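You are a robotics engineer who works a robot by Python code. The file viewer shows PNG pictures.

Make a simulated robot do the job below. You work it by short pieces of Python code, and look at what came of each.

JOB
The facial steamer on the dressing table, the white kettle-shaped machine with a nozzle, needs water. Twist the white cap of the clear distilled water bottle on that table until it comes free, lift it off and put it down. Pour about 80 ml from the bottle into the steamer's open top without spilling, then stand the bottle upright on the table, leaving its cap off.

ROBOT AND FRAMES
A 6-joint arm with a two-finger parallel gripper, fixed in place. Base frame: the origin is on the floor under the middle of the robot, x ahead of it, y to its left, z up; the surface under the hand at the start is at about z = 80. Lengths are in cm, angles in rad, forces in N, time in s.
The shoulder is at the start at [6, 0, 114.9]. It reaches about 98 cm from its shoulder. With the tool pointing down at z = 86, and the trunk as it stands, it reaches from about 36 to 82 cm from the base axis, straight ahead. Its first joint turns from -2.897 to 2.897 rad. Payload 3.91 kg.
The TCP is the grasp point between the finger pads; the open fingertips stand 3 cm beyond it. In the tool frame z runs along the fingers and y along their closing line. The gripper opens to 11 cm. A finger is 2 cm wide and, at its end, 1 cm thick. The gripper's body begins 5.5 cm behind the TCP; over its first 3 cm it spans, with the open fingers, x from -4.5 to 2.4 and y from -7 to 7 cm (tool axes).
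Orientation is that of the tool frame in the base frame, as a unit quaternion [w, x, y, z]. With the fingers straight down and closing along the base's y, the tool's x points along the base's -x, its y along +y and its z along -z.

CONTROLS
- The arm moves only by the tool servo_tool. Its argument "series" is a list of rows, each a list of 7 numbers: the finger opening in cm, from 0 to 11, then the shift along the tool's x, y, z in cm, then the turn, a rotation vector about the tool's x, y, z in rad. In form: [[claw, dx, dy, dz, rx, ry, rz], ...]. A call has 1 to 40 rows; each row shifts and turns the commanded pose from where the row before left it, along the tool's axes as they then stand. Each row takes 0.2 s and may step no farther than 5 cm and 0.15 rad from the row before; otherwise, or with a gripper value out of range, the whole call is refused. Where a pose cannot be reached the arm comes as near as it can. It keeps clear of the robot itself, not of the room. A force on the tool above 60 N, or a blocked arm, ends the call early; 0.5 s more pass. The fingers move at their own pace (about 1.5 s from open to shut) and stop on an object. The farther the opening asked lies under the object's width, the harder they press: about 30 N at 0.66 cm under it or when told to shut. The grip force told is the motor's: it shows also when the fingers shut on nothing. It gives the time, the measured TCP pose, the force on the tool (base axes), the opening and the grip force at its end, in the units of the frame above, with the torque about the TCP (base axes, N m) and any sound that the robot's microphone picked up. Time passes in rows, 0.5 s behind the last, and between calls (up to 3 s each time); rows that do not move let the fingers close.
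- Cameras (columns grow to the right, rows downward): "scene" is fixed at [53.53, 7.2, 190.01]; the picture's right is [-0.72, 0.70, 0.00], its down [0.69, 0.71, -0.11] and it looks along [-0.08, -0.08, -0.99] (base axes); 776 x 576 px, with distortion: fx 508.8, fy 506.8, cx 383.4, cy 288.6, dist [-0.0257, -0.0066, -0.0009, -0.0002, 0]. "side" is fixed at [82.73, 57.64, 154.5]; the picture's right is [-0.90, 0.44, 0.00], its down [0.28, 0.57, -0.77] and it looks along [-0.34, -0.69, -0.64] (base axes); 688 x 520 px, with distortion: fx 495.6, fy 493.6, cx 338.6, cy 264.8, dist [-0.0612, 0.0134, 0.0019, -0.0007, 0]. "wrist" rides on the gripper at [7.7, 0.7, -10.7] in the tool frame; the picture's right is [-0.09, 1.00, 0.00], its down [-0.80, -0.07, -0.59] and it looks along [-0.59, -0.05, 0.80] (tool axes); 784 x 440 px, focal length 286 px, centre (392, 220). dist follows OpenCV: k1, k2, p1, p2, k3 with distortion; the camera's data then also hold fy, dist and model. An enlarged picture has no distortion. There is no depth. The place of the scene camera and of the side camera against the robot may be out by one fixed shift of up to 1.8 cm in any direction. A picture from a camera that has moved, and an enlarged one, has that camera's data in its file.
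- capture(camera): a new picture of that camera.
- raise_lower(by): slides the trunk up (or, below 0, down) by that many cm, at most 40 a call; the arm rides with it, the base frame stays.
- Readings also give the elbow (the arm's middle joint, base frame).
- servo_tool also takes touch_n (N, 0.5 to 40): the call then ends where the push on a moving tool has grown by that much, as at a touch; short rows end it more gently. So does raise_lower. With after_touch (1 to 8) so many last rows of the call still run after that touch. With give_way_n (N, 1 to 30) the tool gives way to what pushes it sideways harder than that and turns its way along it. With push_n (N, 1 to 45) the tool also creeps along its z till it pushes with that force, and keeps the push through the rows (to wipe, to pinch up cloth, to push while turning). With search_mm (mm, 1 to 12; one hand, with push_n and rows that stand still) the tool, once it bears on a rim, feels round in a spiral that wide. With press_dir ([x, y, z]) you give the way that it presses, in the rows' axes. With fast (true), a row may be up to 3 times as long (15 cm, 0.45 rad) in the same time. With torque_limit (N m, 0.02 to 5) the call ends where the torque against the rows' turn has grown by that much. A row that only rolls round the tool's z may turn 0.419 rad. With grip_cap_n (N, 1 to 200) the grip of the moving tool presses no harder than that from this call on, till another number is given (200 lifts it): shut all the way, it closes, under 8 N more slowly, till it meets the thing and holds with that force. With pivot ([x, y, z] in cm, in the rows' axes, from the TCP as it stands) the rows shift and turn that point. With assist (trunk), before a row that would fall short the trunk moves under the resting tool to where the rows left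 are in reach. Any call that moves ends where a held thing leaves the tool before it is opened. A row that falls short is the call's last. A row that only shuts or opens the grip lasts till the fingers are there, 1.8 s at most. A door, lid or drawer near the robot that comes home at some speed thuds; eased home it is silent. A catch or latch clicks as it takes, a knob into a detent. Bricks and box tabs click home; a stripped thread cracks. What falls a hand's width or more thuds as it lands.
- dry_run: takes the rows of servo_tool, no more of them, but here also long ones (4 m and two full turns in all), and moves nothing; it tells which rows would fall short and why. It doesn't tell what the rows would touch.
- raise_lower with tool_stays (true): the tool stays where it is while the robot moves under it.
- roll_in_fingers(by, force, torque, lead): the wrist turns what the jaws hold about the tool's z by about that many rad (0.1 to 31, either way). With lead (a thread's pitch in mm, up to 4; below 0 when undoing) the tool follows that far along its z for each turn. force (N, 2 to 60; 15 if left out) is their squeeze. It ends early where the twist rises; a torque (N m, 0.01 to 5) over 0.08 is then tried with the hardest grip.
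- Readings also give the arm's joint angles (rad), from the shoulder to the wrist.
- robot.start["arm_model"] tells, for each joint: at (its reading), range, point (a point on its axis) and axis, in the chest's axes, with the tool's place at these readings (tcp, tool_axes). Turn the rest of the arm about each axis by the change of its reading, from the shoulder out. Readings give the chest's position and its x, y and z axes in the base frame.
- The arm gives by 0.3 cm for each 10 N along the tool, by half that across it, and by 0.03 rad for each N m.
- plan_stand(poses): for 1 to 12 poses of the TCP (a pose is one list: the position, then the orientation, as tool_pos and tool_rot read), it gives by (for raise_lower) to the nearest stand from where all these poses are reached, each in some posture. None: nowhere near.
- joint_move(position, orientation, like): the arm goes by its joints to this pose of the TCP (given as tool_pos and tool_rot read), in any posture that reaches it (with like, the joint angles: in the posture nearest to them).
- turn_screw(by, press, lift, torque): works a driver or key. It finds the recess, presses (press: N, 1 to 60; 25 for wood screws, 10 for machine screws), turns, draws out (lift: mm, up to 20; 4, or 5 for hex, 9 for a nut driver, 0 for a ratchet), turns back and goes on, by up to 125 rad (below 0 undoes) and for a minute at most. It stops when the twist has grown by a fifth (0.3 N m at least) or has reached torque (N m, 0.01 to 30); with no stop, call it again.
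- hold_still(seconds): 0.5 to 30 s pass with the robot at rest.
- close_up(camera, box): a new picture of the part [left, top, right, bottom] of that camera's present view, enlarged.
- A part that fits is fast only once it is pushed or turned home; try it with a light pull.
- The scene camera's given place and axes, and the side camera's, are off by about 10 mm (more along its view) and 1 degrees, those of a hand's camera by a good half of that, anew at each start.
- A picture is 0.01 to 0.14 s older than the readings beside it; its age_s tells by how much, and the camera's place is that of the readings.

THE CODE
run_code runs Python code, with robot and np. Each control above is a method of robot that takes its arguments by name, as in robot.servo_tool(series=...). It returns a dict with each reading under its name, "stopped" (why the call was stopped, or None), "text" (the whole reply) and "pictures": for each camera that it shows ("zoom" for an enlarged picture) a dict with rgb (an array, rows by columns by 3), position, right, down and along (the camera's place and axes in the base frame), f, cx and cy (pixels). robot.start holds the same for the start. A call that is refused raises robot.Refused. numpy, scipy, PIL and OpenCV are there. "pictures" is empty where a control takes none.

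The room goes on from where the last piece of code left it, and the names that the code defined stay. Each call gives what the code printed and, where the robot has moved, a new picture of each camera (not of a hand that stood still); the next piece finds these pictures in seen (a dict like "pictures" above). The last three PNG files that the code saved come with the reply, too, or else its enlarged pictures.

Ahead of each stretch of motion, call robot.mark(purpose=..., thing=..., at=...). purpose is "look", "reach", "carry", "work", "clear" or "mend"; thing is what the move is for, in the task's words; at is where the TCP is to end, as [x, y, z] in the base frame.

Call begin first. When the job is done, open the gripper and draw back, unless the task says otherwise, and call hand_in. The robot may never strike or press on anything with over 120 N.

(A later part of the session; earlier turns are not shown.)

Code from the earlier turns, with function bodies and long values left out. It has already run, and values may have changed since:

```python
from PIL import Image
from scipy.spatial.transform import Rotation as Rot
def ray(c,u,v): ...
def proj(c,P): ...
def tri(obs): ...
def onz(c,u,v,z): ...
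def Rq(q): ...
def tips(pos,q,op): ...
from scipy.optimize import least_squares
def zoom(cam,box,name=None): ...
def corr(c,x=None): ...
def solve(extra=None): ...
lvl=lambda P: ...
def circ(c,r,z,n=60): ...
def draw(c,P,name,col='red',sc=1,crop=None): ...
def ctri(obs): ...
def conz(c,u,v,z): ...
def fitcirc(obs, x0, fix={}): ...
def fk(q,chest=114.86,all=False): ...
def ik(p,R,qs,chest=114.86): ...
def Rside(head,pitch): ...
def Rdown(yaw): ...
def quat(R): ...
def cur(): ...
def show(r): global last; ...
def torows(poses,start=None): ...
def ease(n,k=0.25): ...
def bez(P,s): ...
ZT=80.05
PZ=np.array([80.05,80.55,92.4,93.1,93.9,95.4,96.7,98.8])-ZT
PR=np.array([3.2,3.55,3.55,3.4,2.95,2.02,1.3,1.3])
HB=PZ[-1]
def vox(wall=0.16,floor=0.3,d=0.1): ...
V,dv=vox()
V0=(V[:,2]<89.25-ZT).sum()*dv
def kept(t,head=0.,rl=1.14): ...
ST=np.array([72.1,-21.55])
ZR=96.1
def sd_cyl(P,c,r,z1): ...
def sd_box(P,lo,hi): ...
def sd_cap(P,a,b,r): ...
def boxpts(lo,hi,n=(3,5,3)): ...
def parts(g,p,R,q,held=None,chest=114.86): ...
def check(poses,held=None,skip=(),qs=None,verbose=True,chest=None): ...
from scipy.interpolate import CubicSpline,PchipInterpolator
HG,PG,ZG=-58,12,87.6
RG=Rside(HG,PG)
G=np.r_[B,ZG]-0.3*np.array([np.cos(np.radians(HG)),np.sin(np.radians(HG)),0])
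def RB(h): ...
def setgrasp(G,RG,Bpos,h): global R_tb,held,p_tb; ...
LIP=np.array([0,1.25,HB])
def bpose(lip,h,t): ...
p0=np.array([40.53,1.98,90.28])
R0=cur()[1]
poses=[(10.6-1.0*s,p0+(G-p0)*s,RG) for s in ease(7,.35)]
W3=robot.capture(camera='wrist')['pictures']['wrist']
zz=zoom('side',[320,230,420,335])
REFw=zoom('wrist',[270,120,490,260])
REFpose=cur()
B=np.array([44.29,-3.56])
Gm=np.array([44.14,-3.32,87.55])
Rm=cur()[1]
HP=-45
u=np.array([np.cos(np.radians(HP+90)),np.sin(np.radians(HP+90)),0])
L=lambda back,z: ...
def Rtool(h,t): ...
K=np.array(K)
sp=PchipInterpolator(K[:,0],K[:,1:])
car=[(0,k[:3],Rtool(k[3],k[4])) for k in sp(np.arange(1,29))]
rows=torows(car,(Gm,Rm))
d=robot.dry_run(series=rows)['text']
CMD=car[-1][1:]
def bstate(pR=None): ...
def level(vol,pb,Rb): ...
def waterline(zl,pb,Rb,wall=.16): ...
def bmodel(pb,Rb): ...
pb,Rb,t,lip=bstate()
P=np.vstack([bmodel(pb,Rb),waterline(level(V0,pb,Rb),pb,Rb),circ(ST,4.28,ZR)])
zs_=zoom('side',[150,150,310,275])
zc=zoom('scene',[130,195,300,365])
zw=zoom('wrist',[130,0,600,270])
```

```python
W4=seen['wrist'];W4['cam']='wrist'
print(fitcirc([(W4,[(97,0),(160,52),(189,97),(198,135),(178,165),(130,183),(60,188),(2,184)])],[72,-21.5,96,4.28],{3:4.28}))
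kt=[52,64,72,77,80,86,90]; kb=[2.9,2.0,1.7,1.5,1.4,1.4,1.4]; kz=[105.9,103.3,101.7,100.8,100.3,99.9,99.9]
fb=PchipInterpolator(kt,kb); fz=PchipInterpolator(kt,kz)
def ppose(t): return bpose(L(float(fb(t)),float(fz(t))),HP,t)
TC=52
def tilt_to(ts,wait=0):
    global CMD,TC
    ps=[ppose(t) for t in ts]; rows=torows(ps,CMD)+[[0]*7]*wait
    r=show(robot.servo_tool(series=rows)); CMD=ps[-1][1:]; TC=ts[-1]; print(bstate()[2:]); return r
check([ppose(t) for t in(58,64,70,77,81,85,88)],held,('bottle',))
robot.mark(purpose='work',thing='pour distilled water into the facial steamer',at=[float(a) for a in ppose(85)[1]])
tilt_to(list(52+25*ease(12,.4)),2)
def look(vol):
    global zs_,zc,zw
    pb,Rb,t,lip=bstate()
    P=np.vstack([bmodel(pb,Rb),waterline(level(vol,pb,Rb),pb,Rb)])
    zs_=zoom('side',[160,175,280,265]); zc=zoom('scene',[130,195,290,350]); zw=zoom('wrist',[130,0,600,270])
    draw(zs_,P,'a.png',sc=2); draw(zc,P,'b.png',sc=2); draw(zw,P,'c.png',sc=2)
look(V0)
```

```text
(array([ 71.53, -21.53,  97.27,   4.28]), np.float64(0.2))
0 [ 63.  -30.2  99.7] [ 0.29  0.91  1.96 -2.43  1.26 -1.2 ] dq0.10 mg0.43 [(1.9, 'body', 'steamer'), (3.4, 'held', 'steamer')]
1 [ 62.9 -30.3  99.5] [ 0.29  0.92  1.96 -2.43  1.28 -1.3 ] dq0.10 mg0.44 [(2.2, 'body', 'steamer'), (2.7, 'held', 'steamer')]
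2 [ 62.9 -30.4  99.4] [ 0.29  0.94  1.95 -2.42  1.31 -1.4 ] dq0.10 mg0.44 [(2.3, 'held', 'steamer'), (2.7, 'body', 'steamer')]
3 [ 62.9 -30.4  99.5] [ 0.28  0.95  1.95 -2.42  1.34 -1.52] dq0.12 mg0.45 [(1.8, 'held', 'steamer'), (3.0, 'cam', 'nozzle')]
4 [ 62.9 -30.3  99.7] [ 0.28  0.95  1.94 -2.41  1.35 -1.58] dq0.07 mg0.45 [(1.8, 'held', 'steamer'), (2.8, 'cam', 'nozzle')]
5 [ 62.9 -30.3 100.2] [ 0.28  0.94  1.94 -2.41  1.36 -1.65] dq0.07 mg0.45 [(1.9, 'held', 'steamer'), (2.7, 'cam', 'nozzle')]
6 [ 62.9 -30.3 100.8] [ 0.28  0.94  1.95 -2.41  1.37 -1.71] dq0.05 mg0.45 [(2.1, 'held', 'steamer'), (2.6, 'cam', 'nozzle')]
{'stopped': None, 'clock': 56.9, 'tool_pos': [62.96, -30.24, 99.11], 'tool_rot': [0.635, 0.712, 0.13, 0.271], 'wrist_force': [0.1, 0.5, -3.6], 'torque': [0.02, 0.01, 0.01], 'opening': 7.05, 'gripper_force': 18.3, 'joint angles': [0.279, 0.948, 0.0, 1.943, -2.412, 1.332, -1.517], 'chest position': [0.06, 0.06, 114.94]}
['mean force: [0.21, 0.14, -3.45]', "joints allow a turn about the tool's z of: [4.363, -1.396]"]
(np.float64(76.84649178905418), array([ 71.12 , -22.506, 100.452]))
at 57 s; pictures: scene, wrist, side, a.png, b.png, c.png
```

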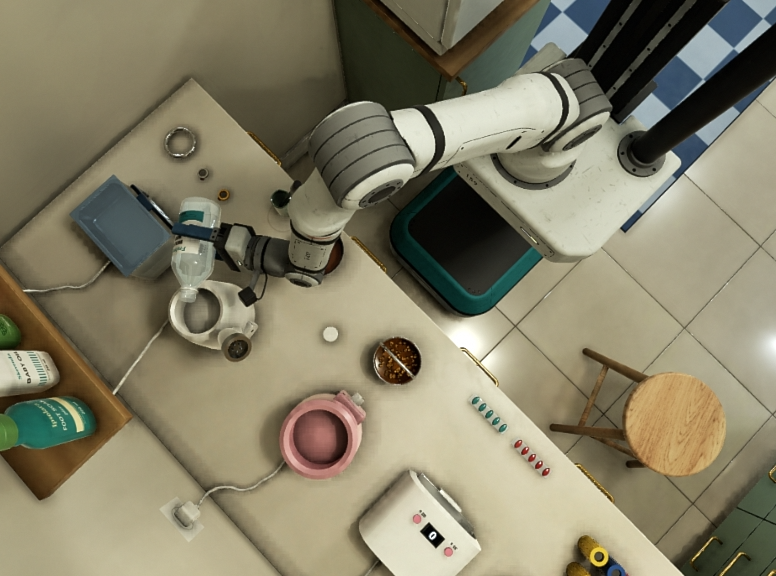

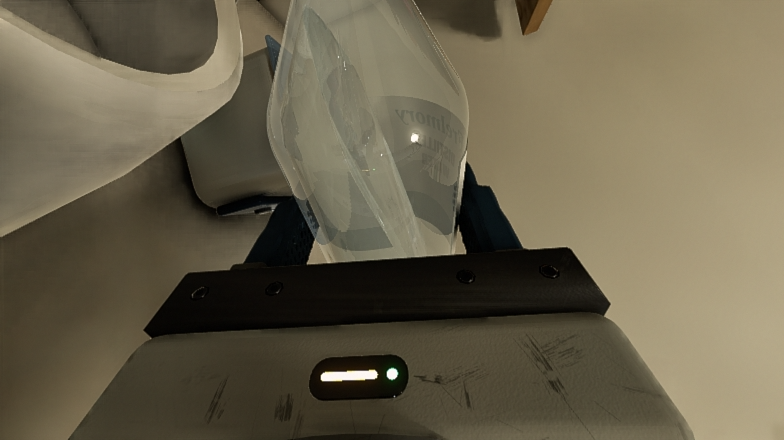

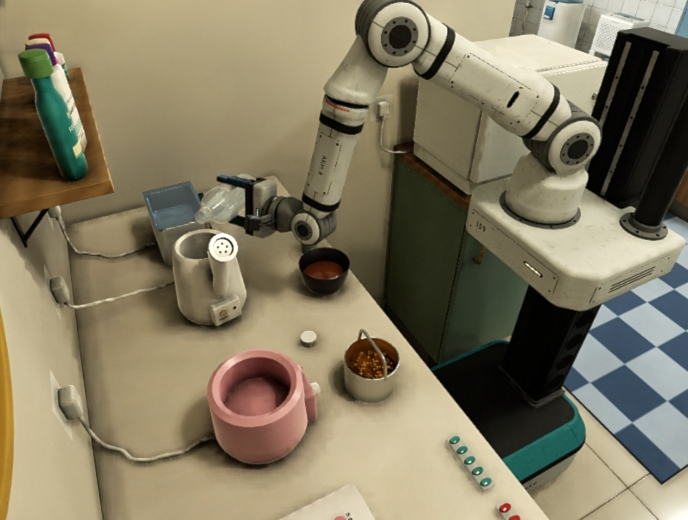

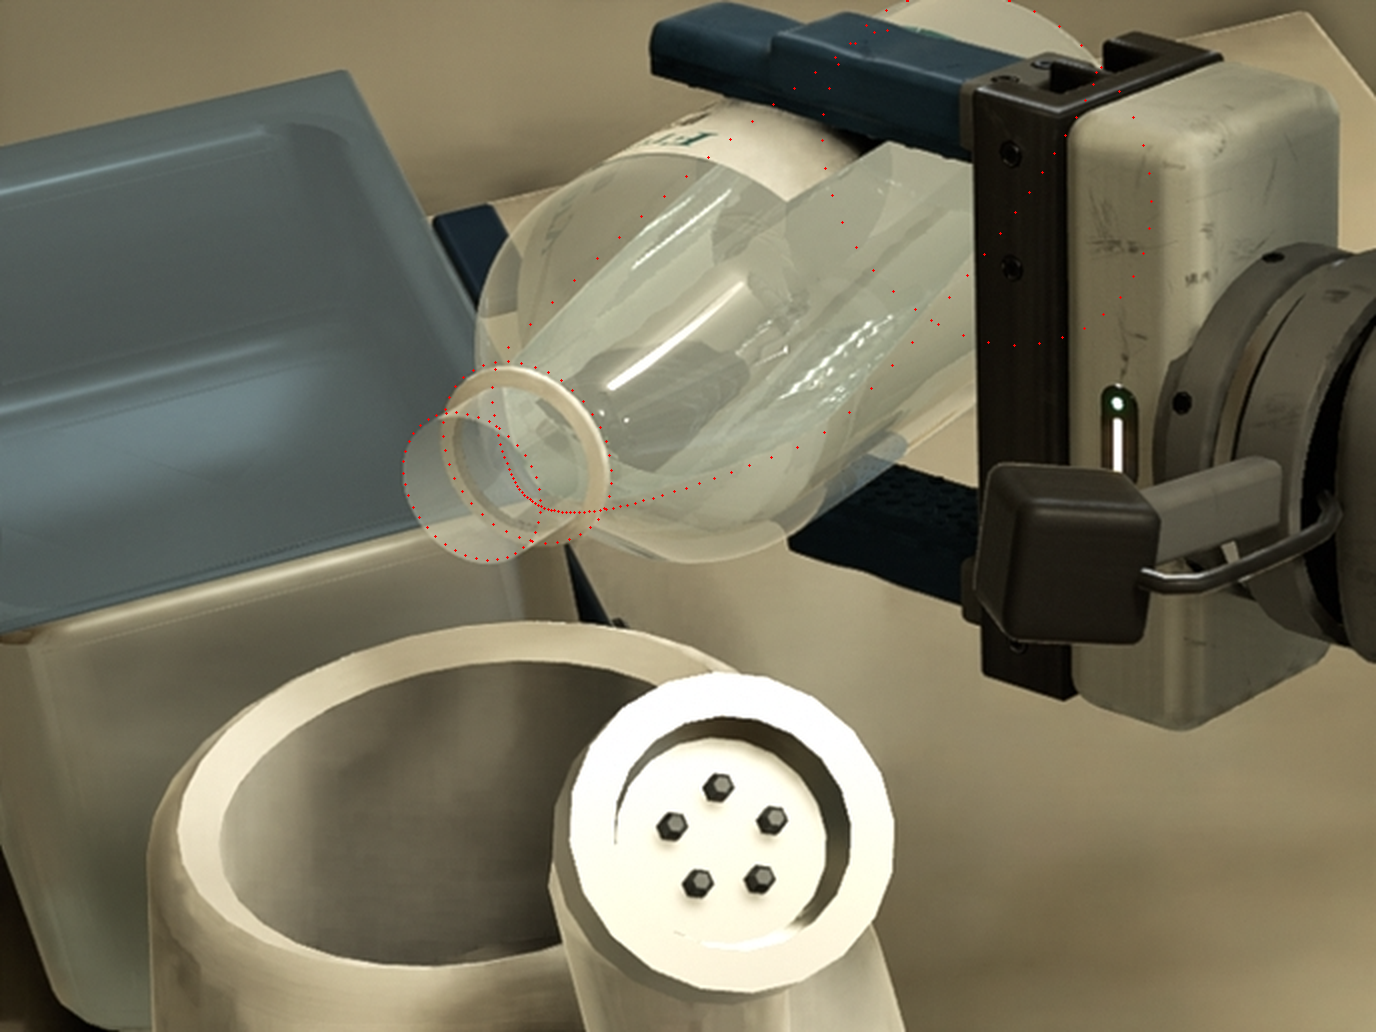

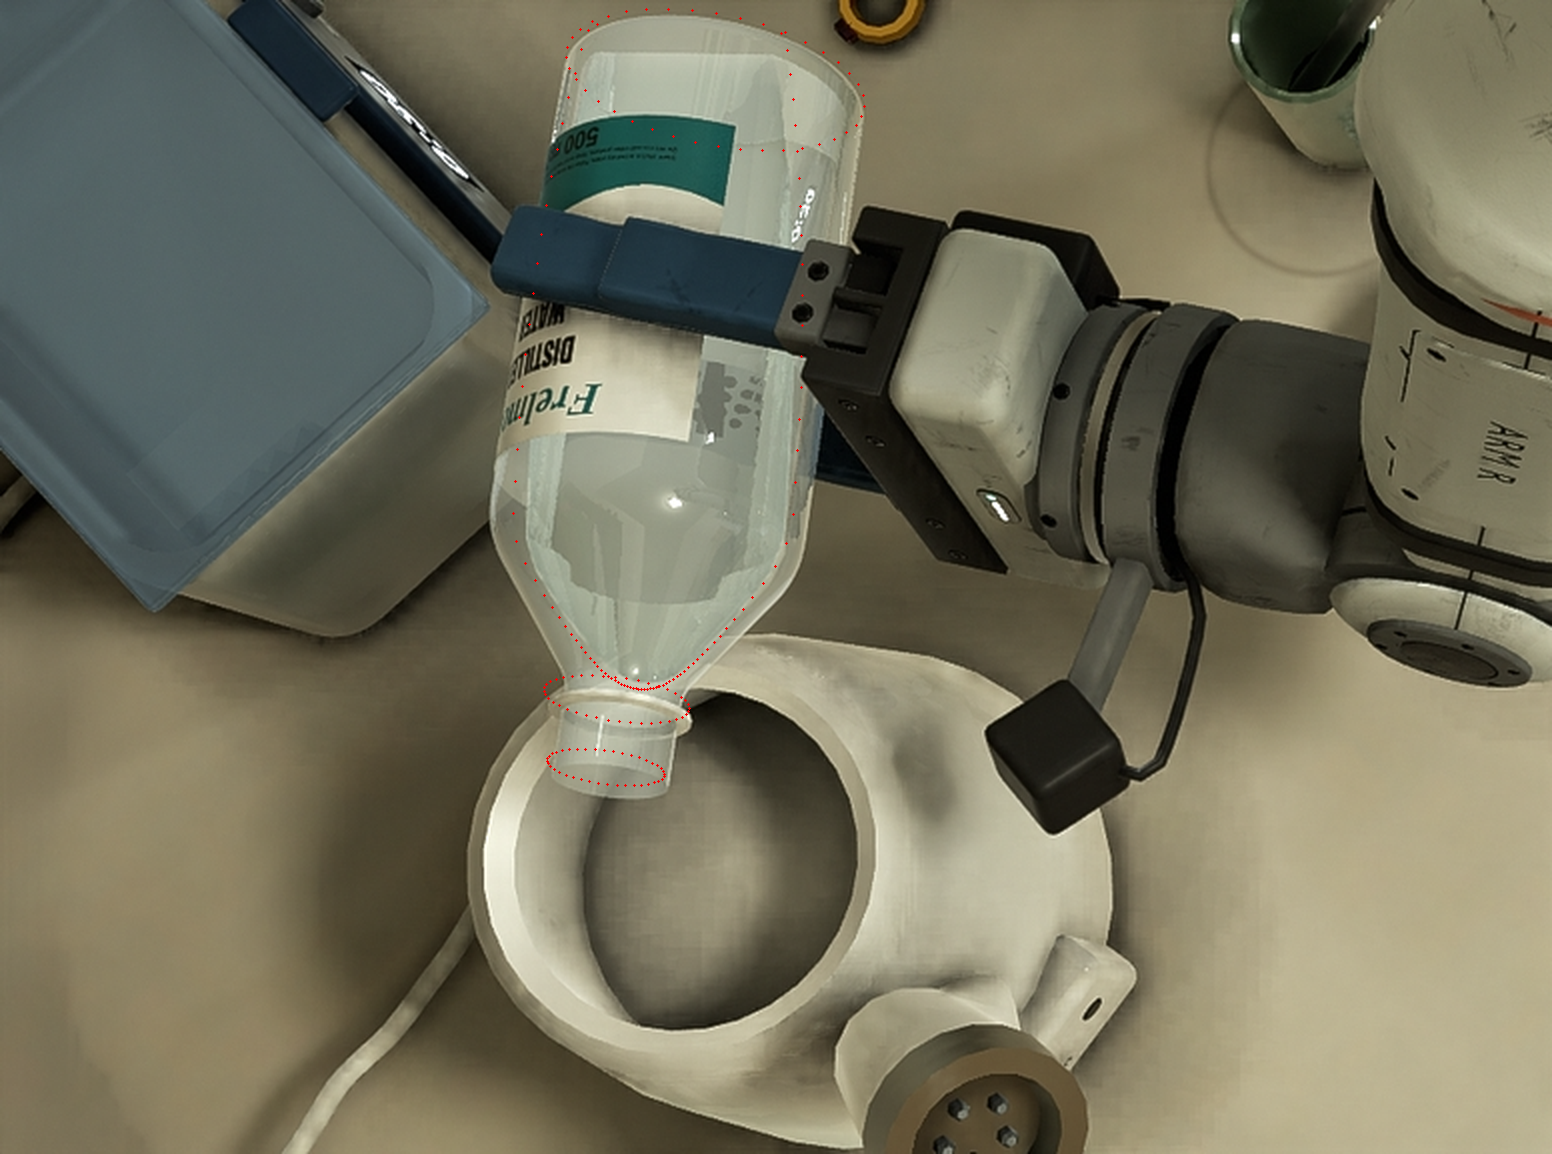

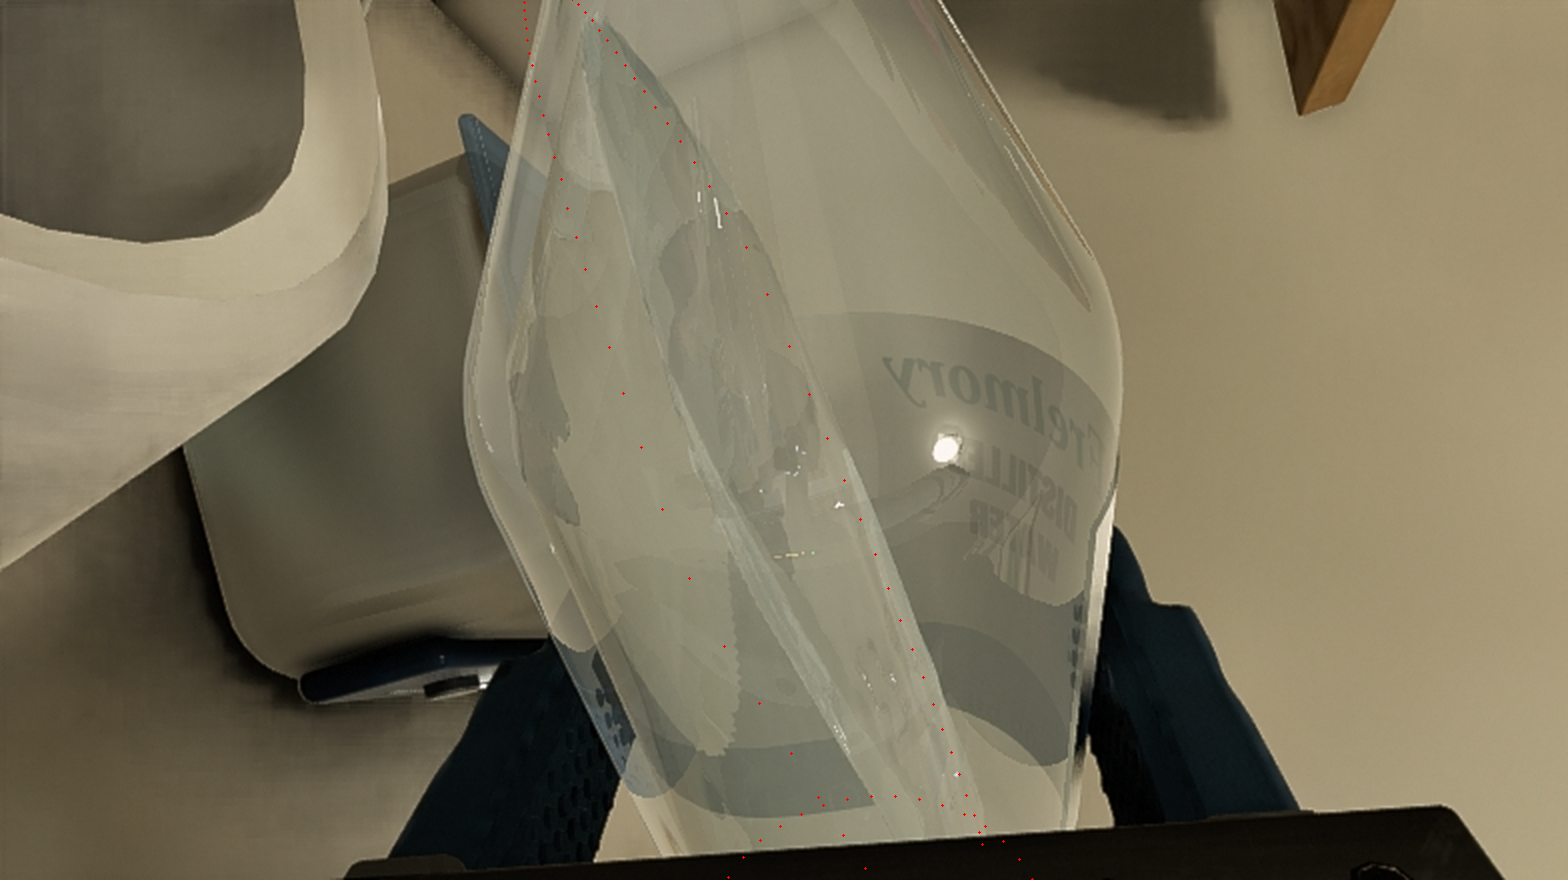

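```python
def rigid(c,pR=None):
    p,R=pR or cur(); d=dict(c); d['position']=p+R@np.array([7.72,.68,-10.66])
    d['right']=R@np.array([-.0872,.9962,0]); d['along']=R@np.array([-.5917,-.0518,.8045]); d['down']=np.cross(d['along'],d['right']); return d
def fitlevel(c,pix,pR=None):
    pR=pR or cur(); cc=corr(rigid(c,pR)); pb,Rb,t,lip=bstate(pR)
    def res(x):
        o=[]
        for u_,v_ in pix:
            p,d=ray(cc,u_,v_); Q=p+d*(x[0]-p[2])/d[2]; q=Rb.T@(Q-pb)
            o.append(np.hypot(q[0],q[1])-(np.interp(q[2],PZ,PR)-x[1]))
        return o
    s=least_squares(res,[level(300,pb,Rb),.4]); vol=((V@Rb[2]+pb[2])<s.x[0]).sum()*dv
    return dict(vol=round(vol,1),below_lip=round(lip[2]-s.x[0],2),inset=round(s.x[1],2),res=np.round(s.fun,2),tilt=round(t,2))
Z77,P77=zw,cur()
pix=np.array([(650,320),(675,395),(715,515),(770,635),(830,740),(790,310),(850,455),(895,570),(938,680),(968,775)])/2
print(fitlevel(zw,pix))
print(fitlevel(REFw,[(147,245),(200,138),(300,79),(440,55),(570,88),(641,195),(570,328),(380,390),(220,350)],REFpose))
ws=[]
for i in range(2):
    r=robot.hold_still(seconds=3); ws.append(r['text'])
print(ws[0]); print(ws[1])
```

```text
{'vol': np.float64(318.8), 'below_lip': np.float64(0.66), 'inset': np.float64(0.43), 'res': array([-0.03, -0.09, -0.03,  0.09,  0.08, -0.1 ,  0.02,  0.04,  0.18, -0.17]), 'tilt': np.float64(76.85)}
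{'vol': np.float64(325.1), 'below_lip': np.float64(9.45), 'inset': np.float64(0.13), 'res': array([-0.01, -0.03, -0.05,  0.02,  0.07,  0.02,  0.05, -0.  , -0.07]), 'tilt': np.float64(0.0)}
clock: 60.3
tool_pos: [62.96, -30.25, 99.12]
tool_rot: [0.635, 0.712, 0.13, 0.271]
wrist_force: [-0.2, -0.1, -3.4]
mean force: [0.05, 0.04, -3.69]
torque: [-0.01, 0.01, 0.03]
opening: 7.05
gripper_force: 18.3
joint angles: [0.281, 0.948, 0.0, 1.943, -2.412, 1.332, -1.515]
elbow: [39.08, -9.62, 135.19]
trunk travel left (down, up): [-57.4, 3.6]
chest position: [0.06, 0.06, 114.94]
chest axes: [[1.0, 0.0, -0.0005], [0.0, 1.0, 0.0001], [0.0005, -0.0001, 1.0]]
clock: 63.3
tool_pos: [62.96, -30.25, 99.12]
tool_rot: [0.635, 0.712, 0.13, 0.271]
wrist_force: [1.0, 0.1, -3.5]
mean force: [0.09, 0.06, -3.63]
torque: [0.04, -0.01, -0.01]
opening: 7.05
gripper_force: 18.3
joint angles: [0.281, 0.948, 0.0, 1.943, -2.412, 1.332, -1.515]
elbow: [39.08, -9.62, 135.19]
trunk travel left (down, up): [-57.4, 3.6]
chest position: [0.06, 0.06, 114.94]
chest axes: [[1.0, 0.0, -0.0005], [0.0, 1.0, 0.0001], [0.0005, -0.0001, 1.0]]
at 63 s; pictures: scene, wrist, side
```

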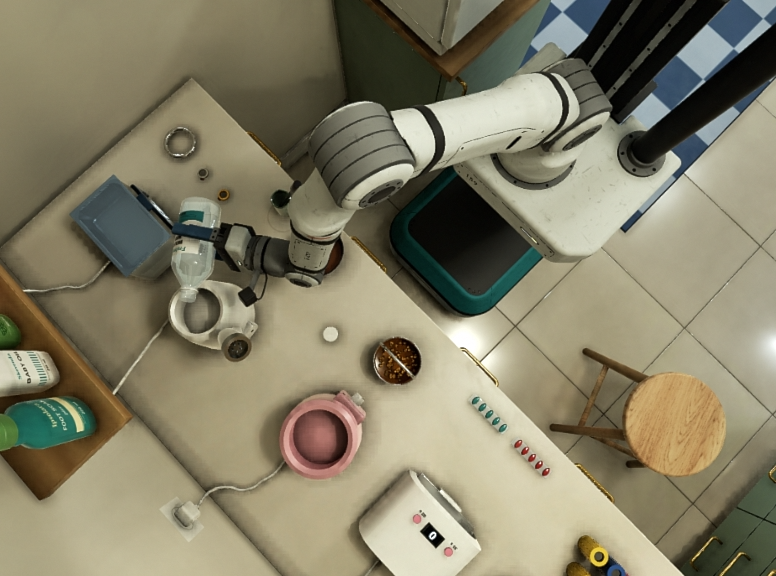

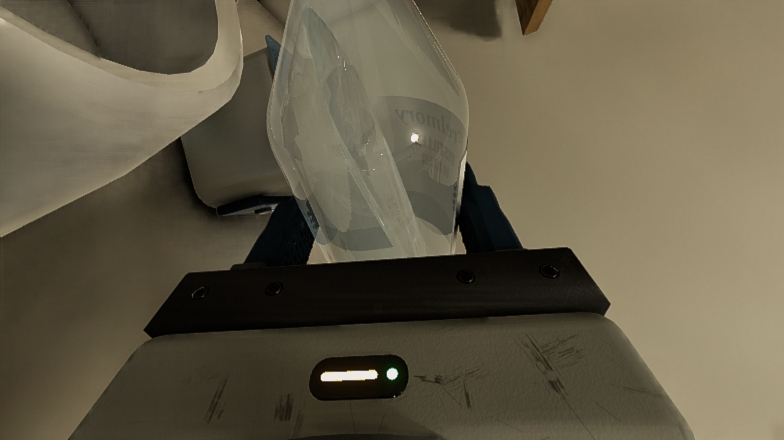

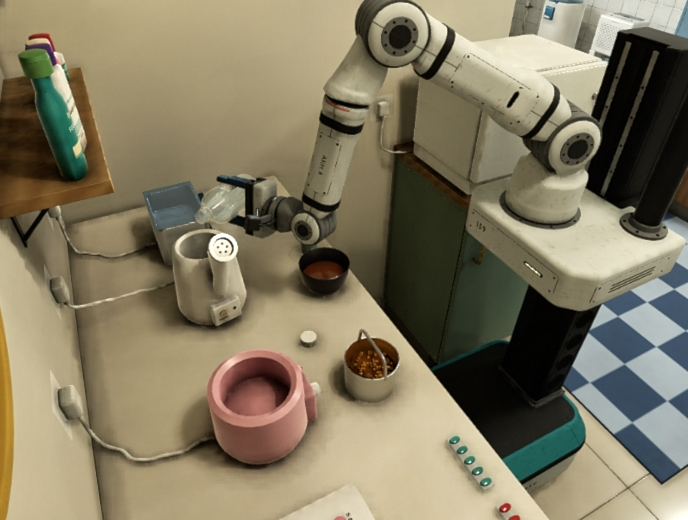

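```python
tilt_to(list(77+6.5*ease(10,.3)))
r=show(robot.hold_still(seconds=2))
def look2():
    global zs_,zc,zw
    zs_=zoom('side',[160,175,280,265],'a.png'); zc=zoom('scene',[130,240,290,360],'b.png'); zw=zoom('wrist',[130,0,600,270])
    a=zw['rgb'].astype(float); a=np.clip((a-80)*2.4,0,255).astype(np.uint8)
    Image.fromarray(a).resize((1568,880),Image.LANCZOS).save('c.png')
look2()
```

```text
{'stopped': None, 'clock': 65.8, 'tool_pos': [63.19, -30.1, 99.87], 'tool_rot': [0.658, 0.695, 0.168, 0.236], 'wrist_force': [1.0, 0.6, -3.5], 'torque': [-0.02, 0.04, 0.03], 'opening': 7.05, 'gripper_force': 18.1, 'joint angles': [0.278, 0.948, 0.0, 1.941, -2.41, 1.356, -1.632], 'chest position': [0.05, 0.07, 114.94]}
["joints allow a turn about the tool's z of: [4.538, -1.396]"]
(np.float64(83.61256017708101), array([ 71.394, -22.296,  99.879]))
{'stopped': None, 'clock': 67.8, 'tool_pos': [63.12, -30.24, 99.6], 'tool_rot': [0.658, 0.695, 0.168, 0.236], 'wrist_force': [0.7, -0.4, -4.0], 'torque': [-0.01, -0.01, -0.01], 'opening': 7.05, 'gripper_force': 17.9, 'joint angles': [0.278, 0.949, 0.0, 1.937, -2.41, 1.354, -1.632], 'chest position': [0.06, 0.06, 114.94]}
['mean force: [-0.06, 0.24, -3.55]']
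at 69 s; pictures: scene, wrist, side, a.png, b.png, c.png
```

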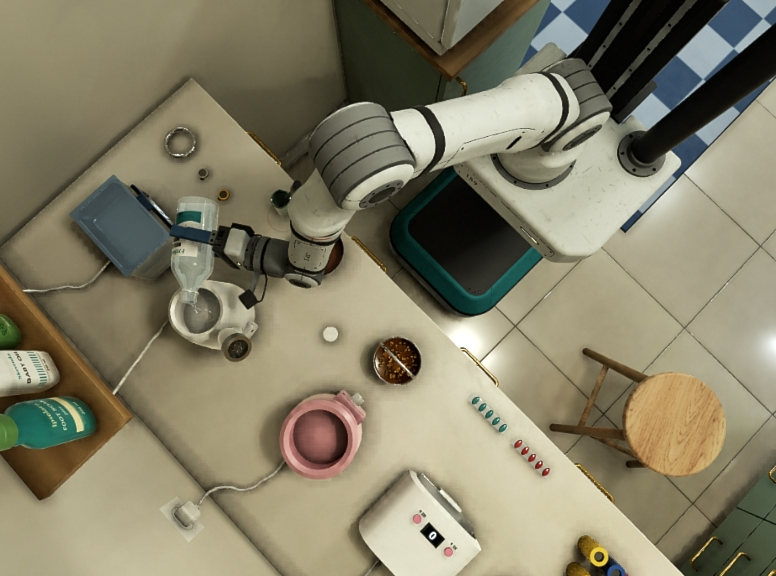

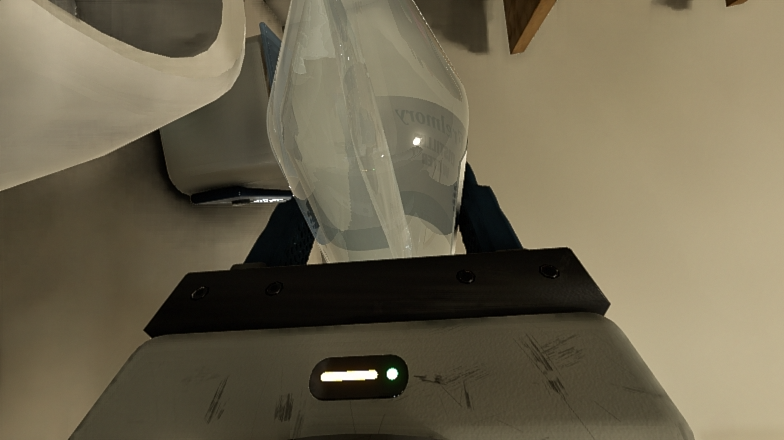

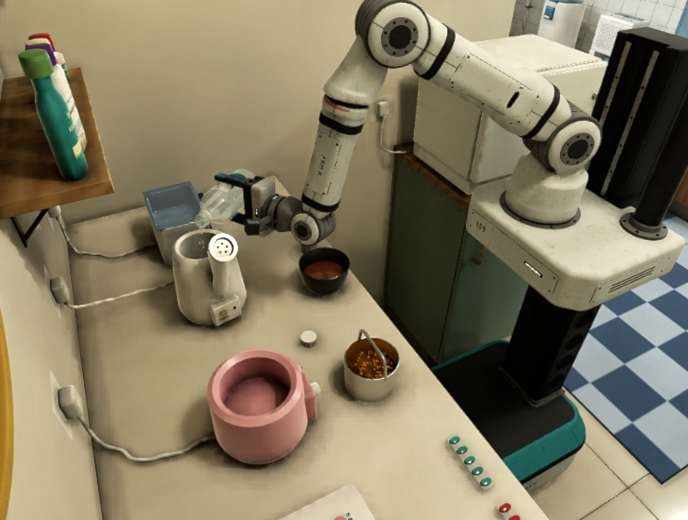

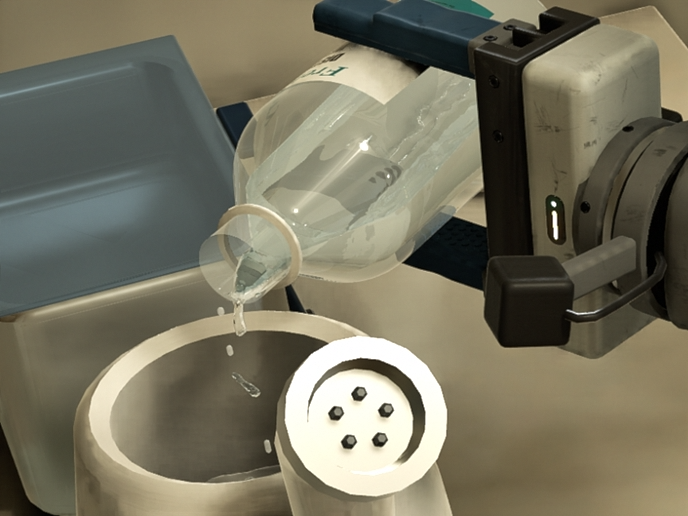

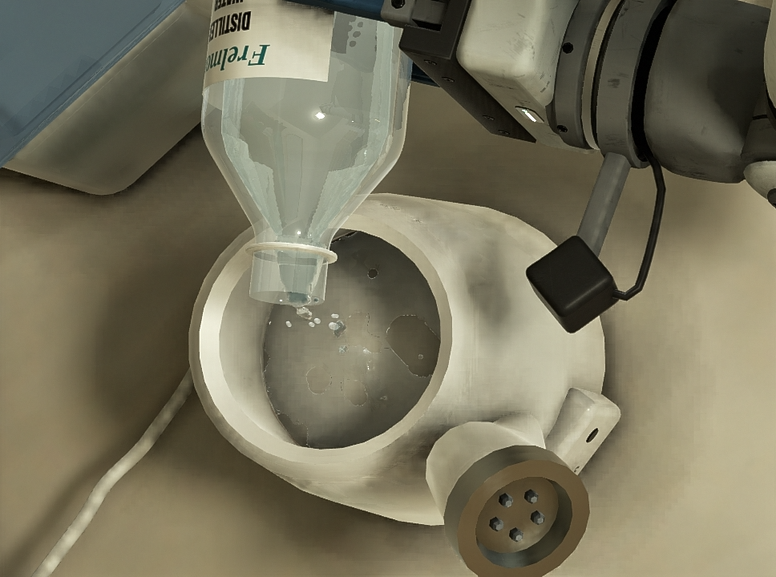

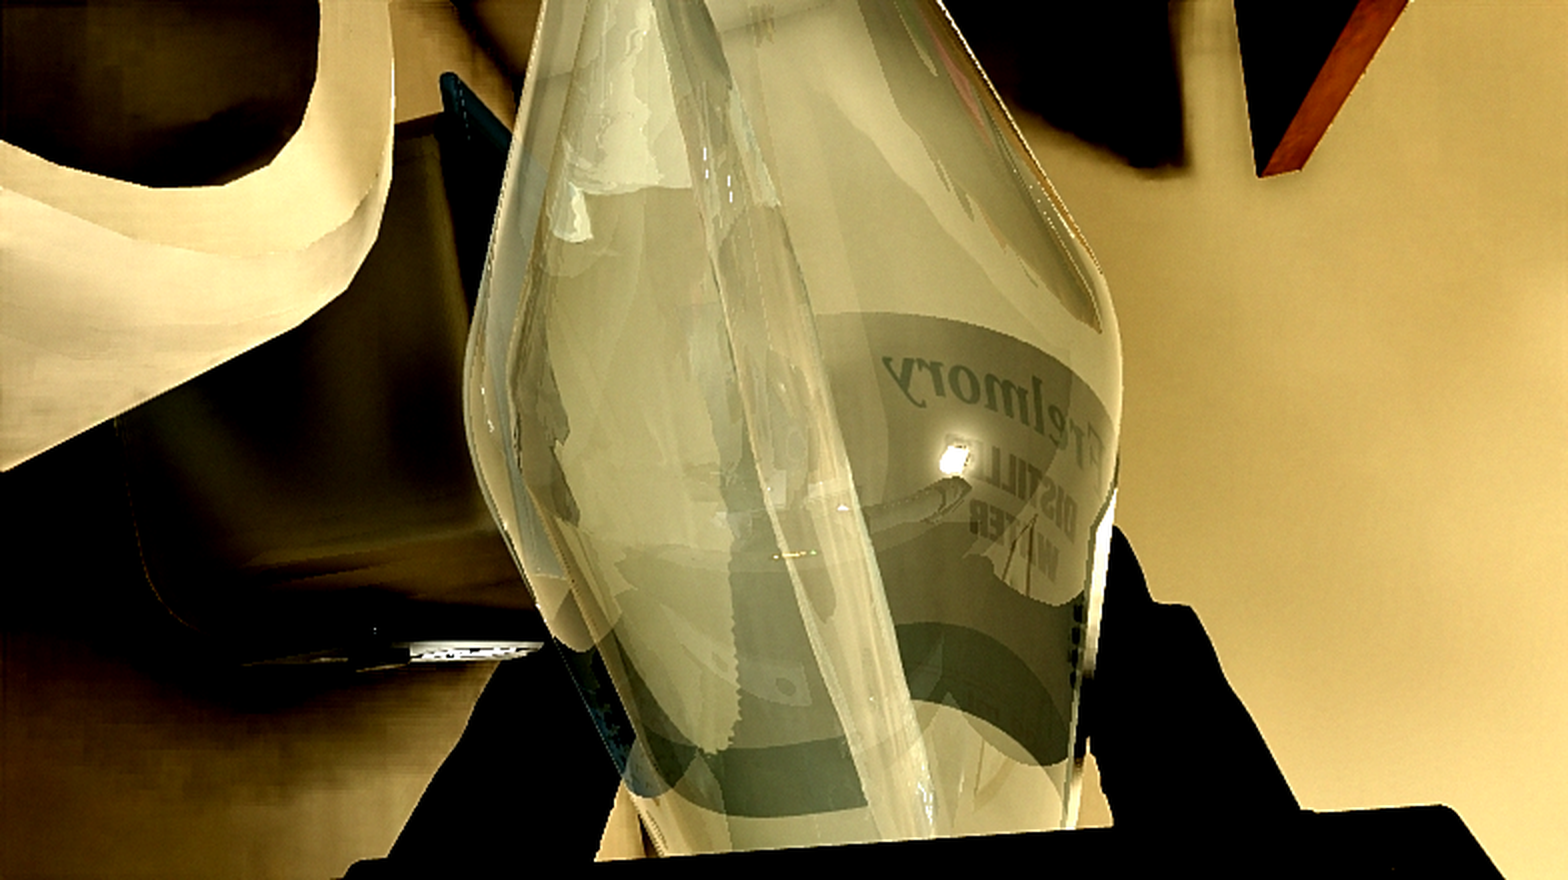

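```python
print(fitlevel(zw,np.array([(720,300),(743,410),(767,510),(805,620),(845,735),(810,305),(843,445),(876,560),(907,680),(928,775)])/2))
tilt_to(list(83.5+2*ease(4,.3)))
r=show(robot.hold_still(seconds=3))
look2()
```

```text
{'vol': np.float64(304.6), 'below_lip': np.float64(-0.47), 'inset': np.float64(0.64), 'res': array([ 0.01,  0.02,  0.03, -0.04, -0.03, -0.02, -0.29,  0.13,  0.26, -0.08]), 'tilt': np.float64(83.61)}
{'stopped': None, 'clock': 72.8, 'tool_pos': [63.04, -30.33, 100.11], 'tool_rot': [0.662, 0.692, 0.178, 0.226], 'wrist_force': [0.1, -0.4, -3.1], 'torque': [0.03, -0.02, -0.01], 'opening': 7.05, 'gripper_force': 18.0, 'joint angles': [0.278, 0.941, 0.0, 1.943, -2.41, 1.356, -1.663], 'chest position': [0.06, 0.06, 114.94]}
["joints allow a turn about the tool's z of: [4.538, -1.222]"]
(np.float64(85.3100177588282), array([ 71.241, -22.53 ,  99.782]))
{'stopped': None, 'clock': 75.9, 'tool_pos': [63.04, -30.37, 100.11], 'tool_rot': [0.663, 0.691, 0.178, 0.225], 'wrist_force': [0.5, 0.0, -3.1], 'torque': [0.01, -0.01, 0.02], 'opening': 7.05, 'gripper_force': 18.1, 'joint angles': [0.278, 0.941, 0.0, 1.943, -2.41, 1.356, -1.665], 'chest position': [0.06, 0.06, 114.94]}
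['mean force: [-0.06, -0.06, -3.24]']
at 77 s; pictures: scene, wrist, side, a.png, b.png, c.png
```

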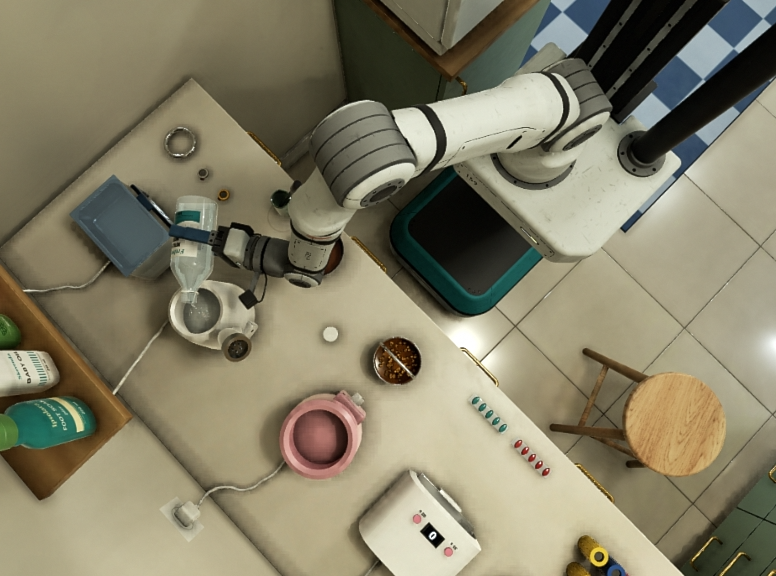

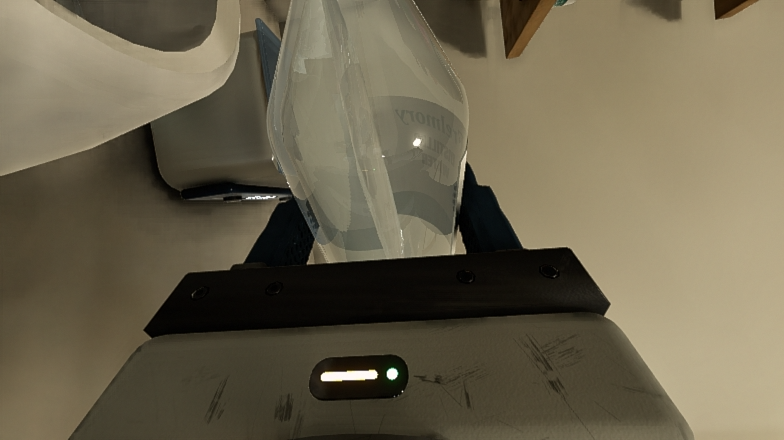

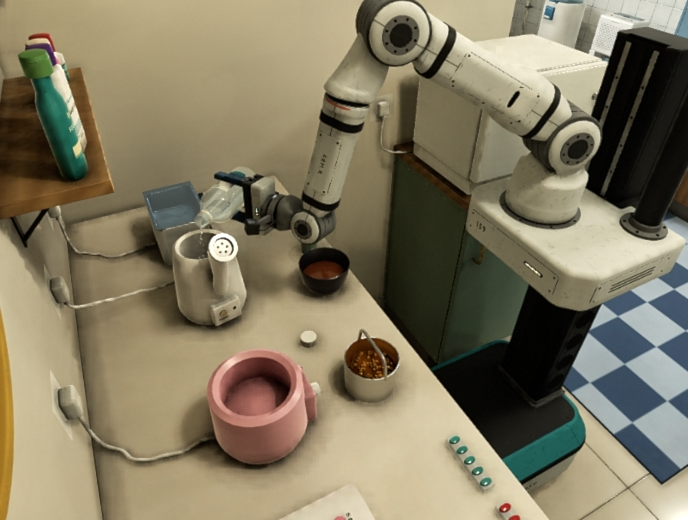

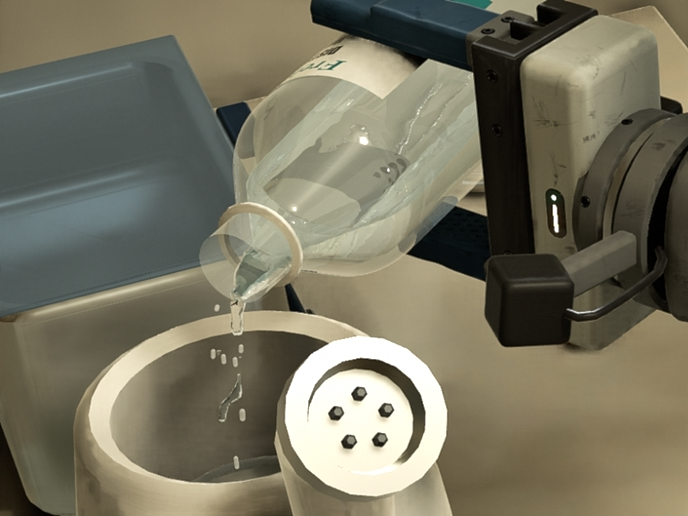

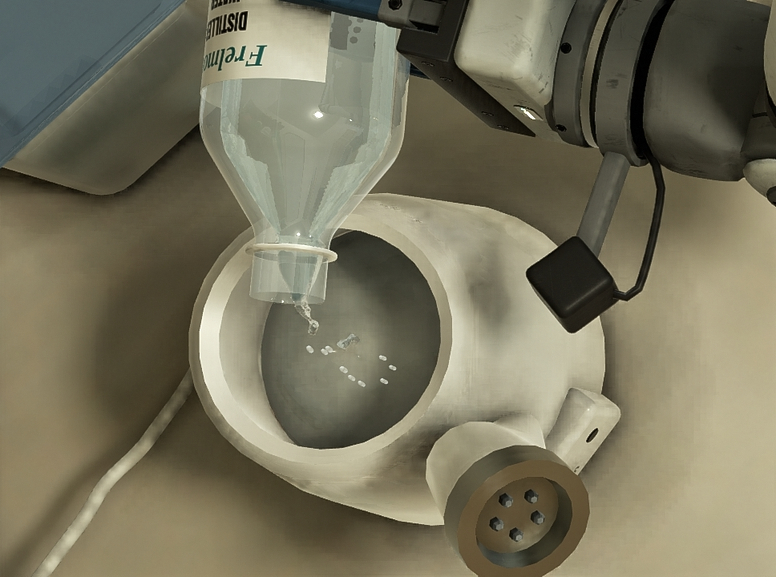

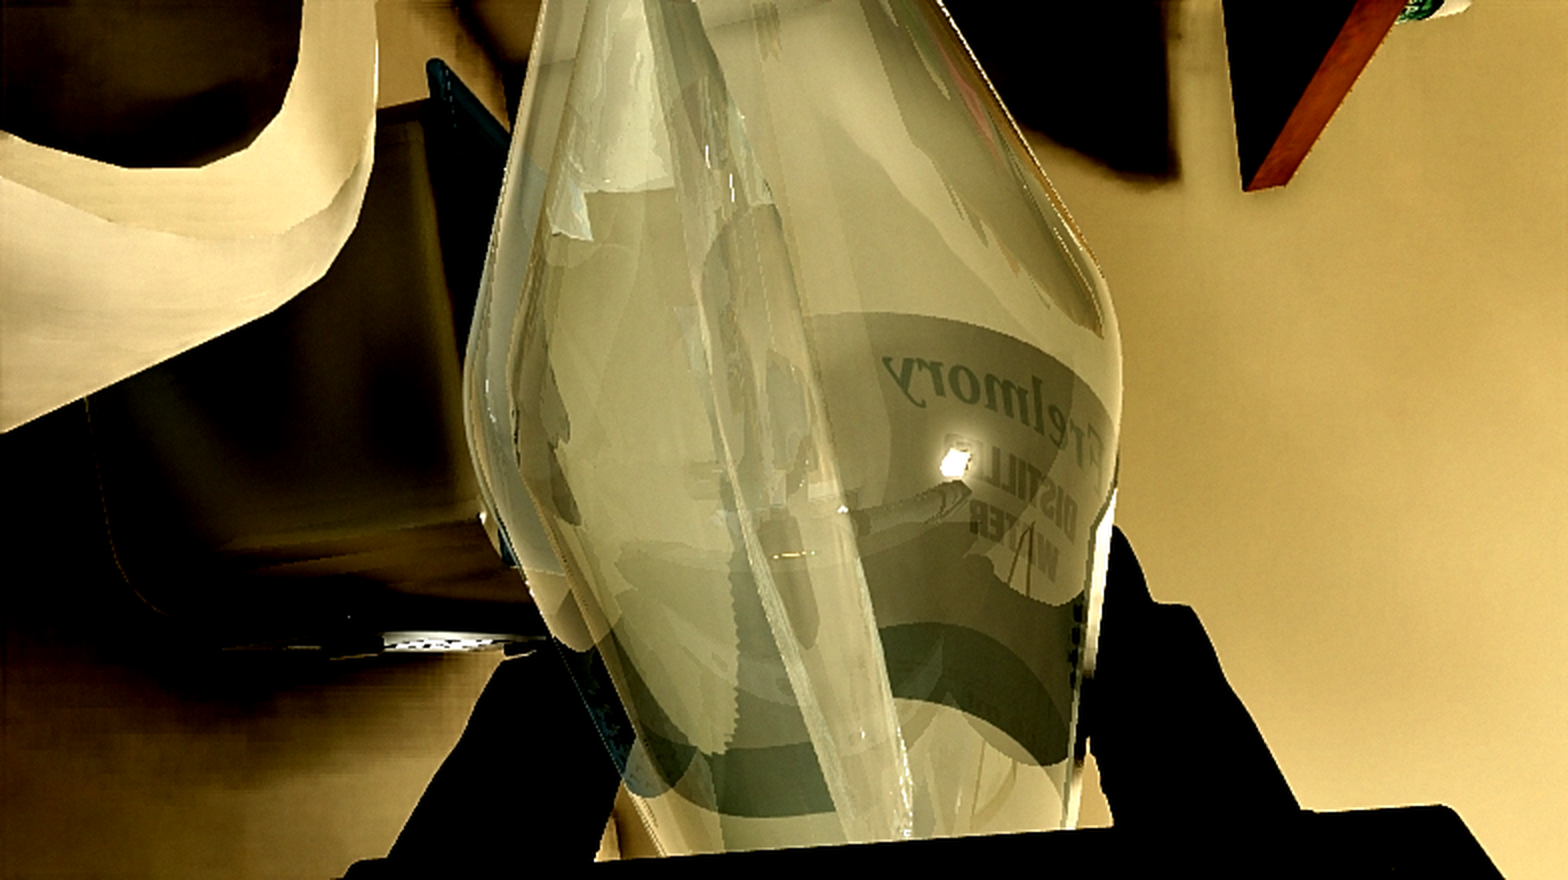

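```python
f=fitlevel(zw,np.array([(695,300),(716,410),(737,510),(775,620),(815,735),(803,305),(832,445),(862,560),(890,680),(908,775)])/2); print(f)
r=tilt_to(list(85.5+1.5*ease(3,.3)))
k=0.00235; E=f['vol']-233; t1=r['clock']-0.6
E=1/(1/E+k*(t1-76.4)); V1=233+E; E1=V1-204.5; need=(1/(241.5-204.5)-1/E1)/k-0.6-0.4
print('poured so far',318.8-V1,'hold',need)
r=show(robot.hold_still(seconds=float(np.clip(need,0.5,4.5))))
tilt_to(list(87-10*ease(6,.3)))
r=show(robot.hold_still(seconds=5))
look2()
```

```text
{'vol': np.float64(274.8), 'below_lip': np.float64(-0.53), 'inset': np.float64(0.2), 'res': array([ 0.12,  0.11,  0.06, -0.12, -0.18,  0.03, -0.29,  0.16,  0.31, -0.2 ]), 'tilt': np.float64(85.46)}
{'stopped': None, 'clock': 81.1, 'tool_pos': [63.22, -30.16, 100.41], 'tool_rot': [0.669, 0.686, 0.184, 0.221], 'wrist_force': [-0.4, -0.1, -2.0], 'torque': [0.0, 0.0, 0.0], 'opening': 7.05, 'gripper_force': 17.6, 'joint angles': [0.278, 0.941, 0.0, 1.941, -2.41, 1.368, -1.688], 'chest position': [0.05, 0.06, 114.94]}
["joints allow a turn about the tool's z of: [4.712, -1.222]"]
(np.float64(86.59720645855333), array([ 71.411, -22.365,  99.83 ]))
poured so far 56.001241424836905 hold 3.2017034523248133
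{'stopped': None, 'clock': 84.4, 'tool_pos': [63.22, -30.16, 100.41], 'tool_rot': [0.669, 0.686, 0.184, 0.221], 'wrist_force': [-0.1, -0.3, -3.0], 'torque': [0.0, 0.0, -0.02], 'opening': 7.05, 'gripper_force': 17.7, 'joint angles': [0.278, 0.941, 0.0, 1.941, -2.41, 1.368, -1.688], 'chest position': [0.06, 0.06, 114.94]}
['mean force: [-0.1, -0.02, -2.86]']
{'stopped': None, 'clock': 85.9, 'tool_pos': [63.12, -30.29, 99.33], 'tool_rot': [0.636, 0.711, 0.132, 0.27], 'wrist_force': [0.4, -0.4, -2.6], 'torque': [0.04, -0.03, 0.0], 'opening': 7.05, 'gripper_force': 18.0, 'joint angles': [0.279, 0.948, 0.0, 1.941, -2.41, 1.335, -1.52], 'chest position': [0.07, 0.06, 114.94]}
["joints allow a turn about the tool's z of: [4.538, -1.396]"]
(np.float64(77.13802489855101), array([ 71.274, -22.54 , 100.615]))
{'stopped': None, 'clock': 91.0, 'tool_pos': [63.12, -30.28, 99.35], 'tool_rot': [0.636, 0.711, 0.132, 0.27], 'wrist_force': [-0.3, -0.1, -2.0], 'torque': [0.0, -0.04, 0.04], 'opening': 7.05, 'gripper_force': 17.4, 'joint angles': [0.279, 0.948, 0.0, 1.941, -2.41, 1.335, -1.52], 'chest position': [0.06, 0.06, 114.94]}
['mean force: [-0.03, 0.02, -2.91]']
at 91 s; pictures: scene, wrist, side, a.png, b.png, c.png
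```

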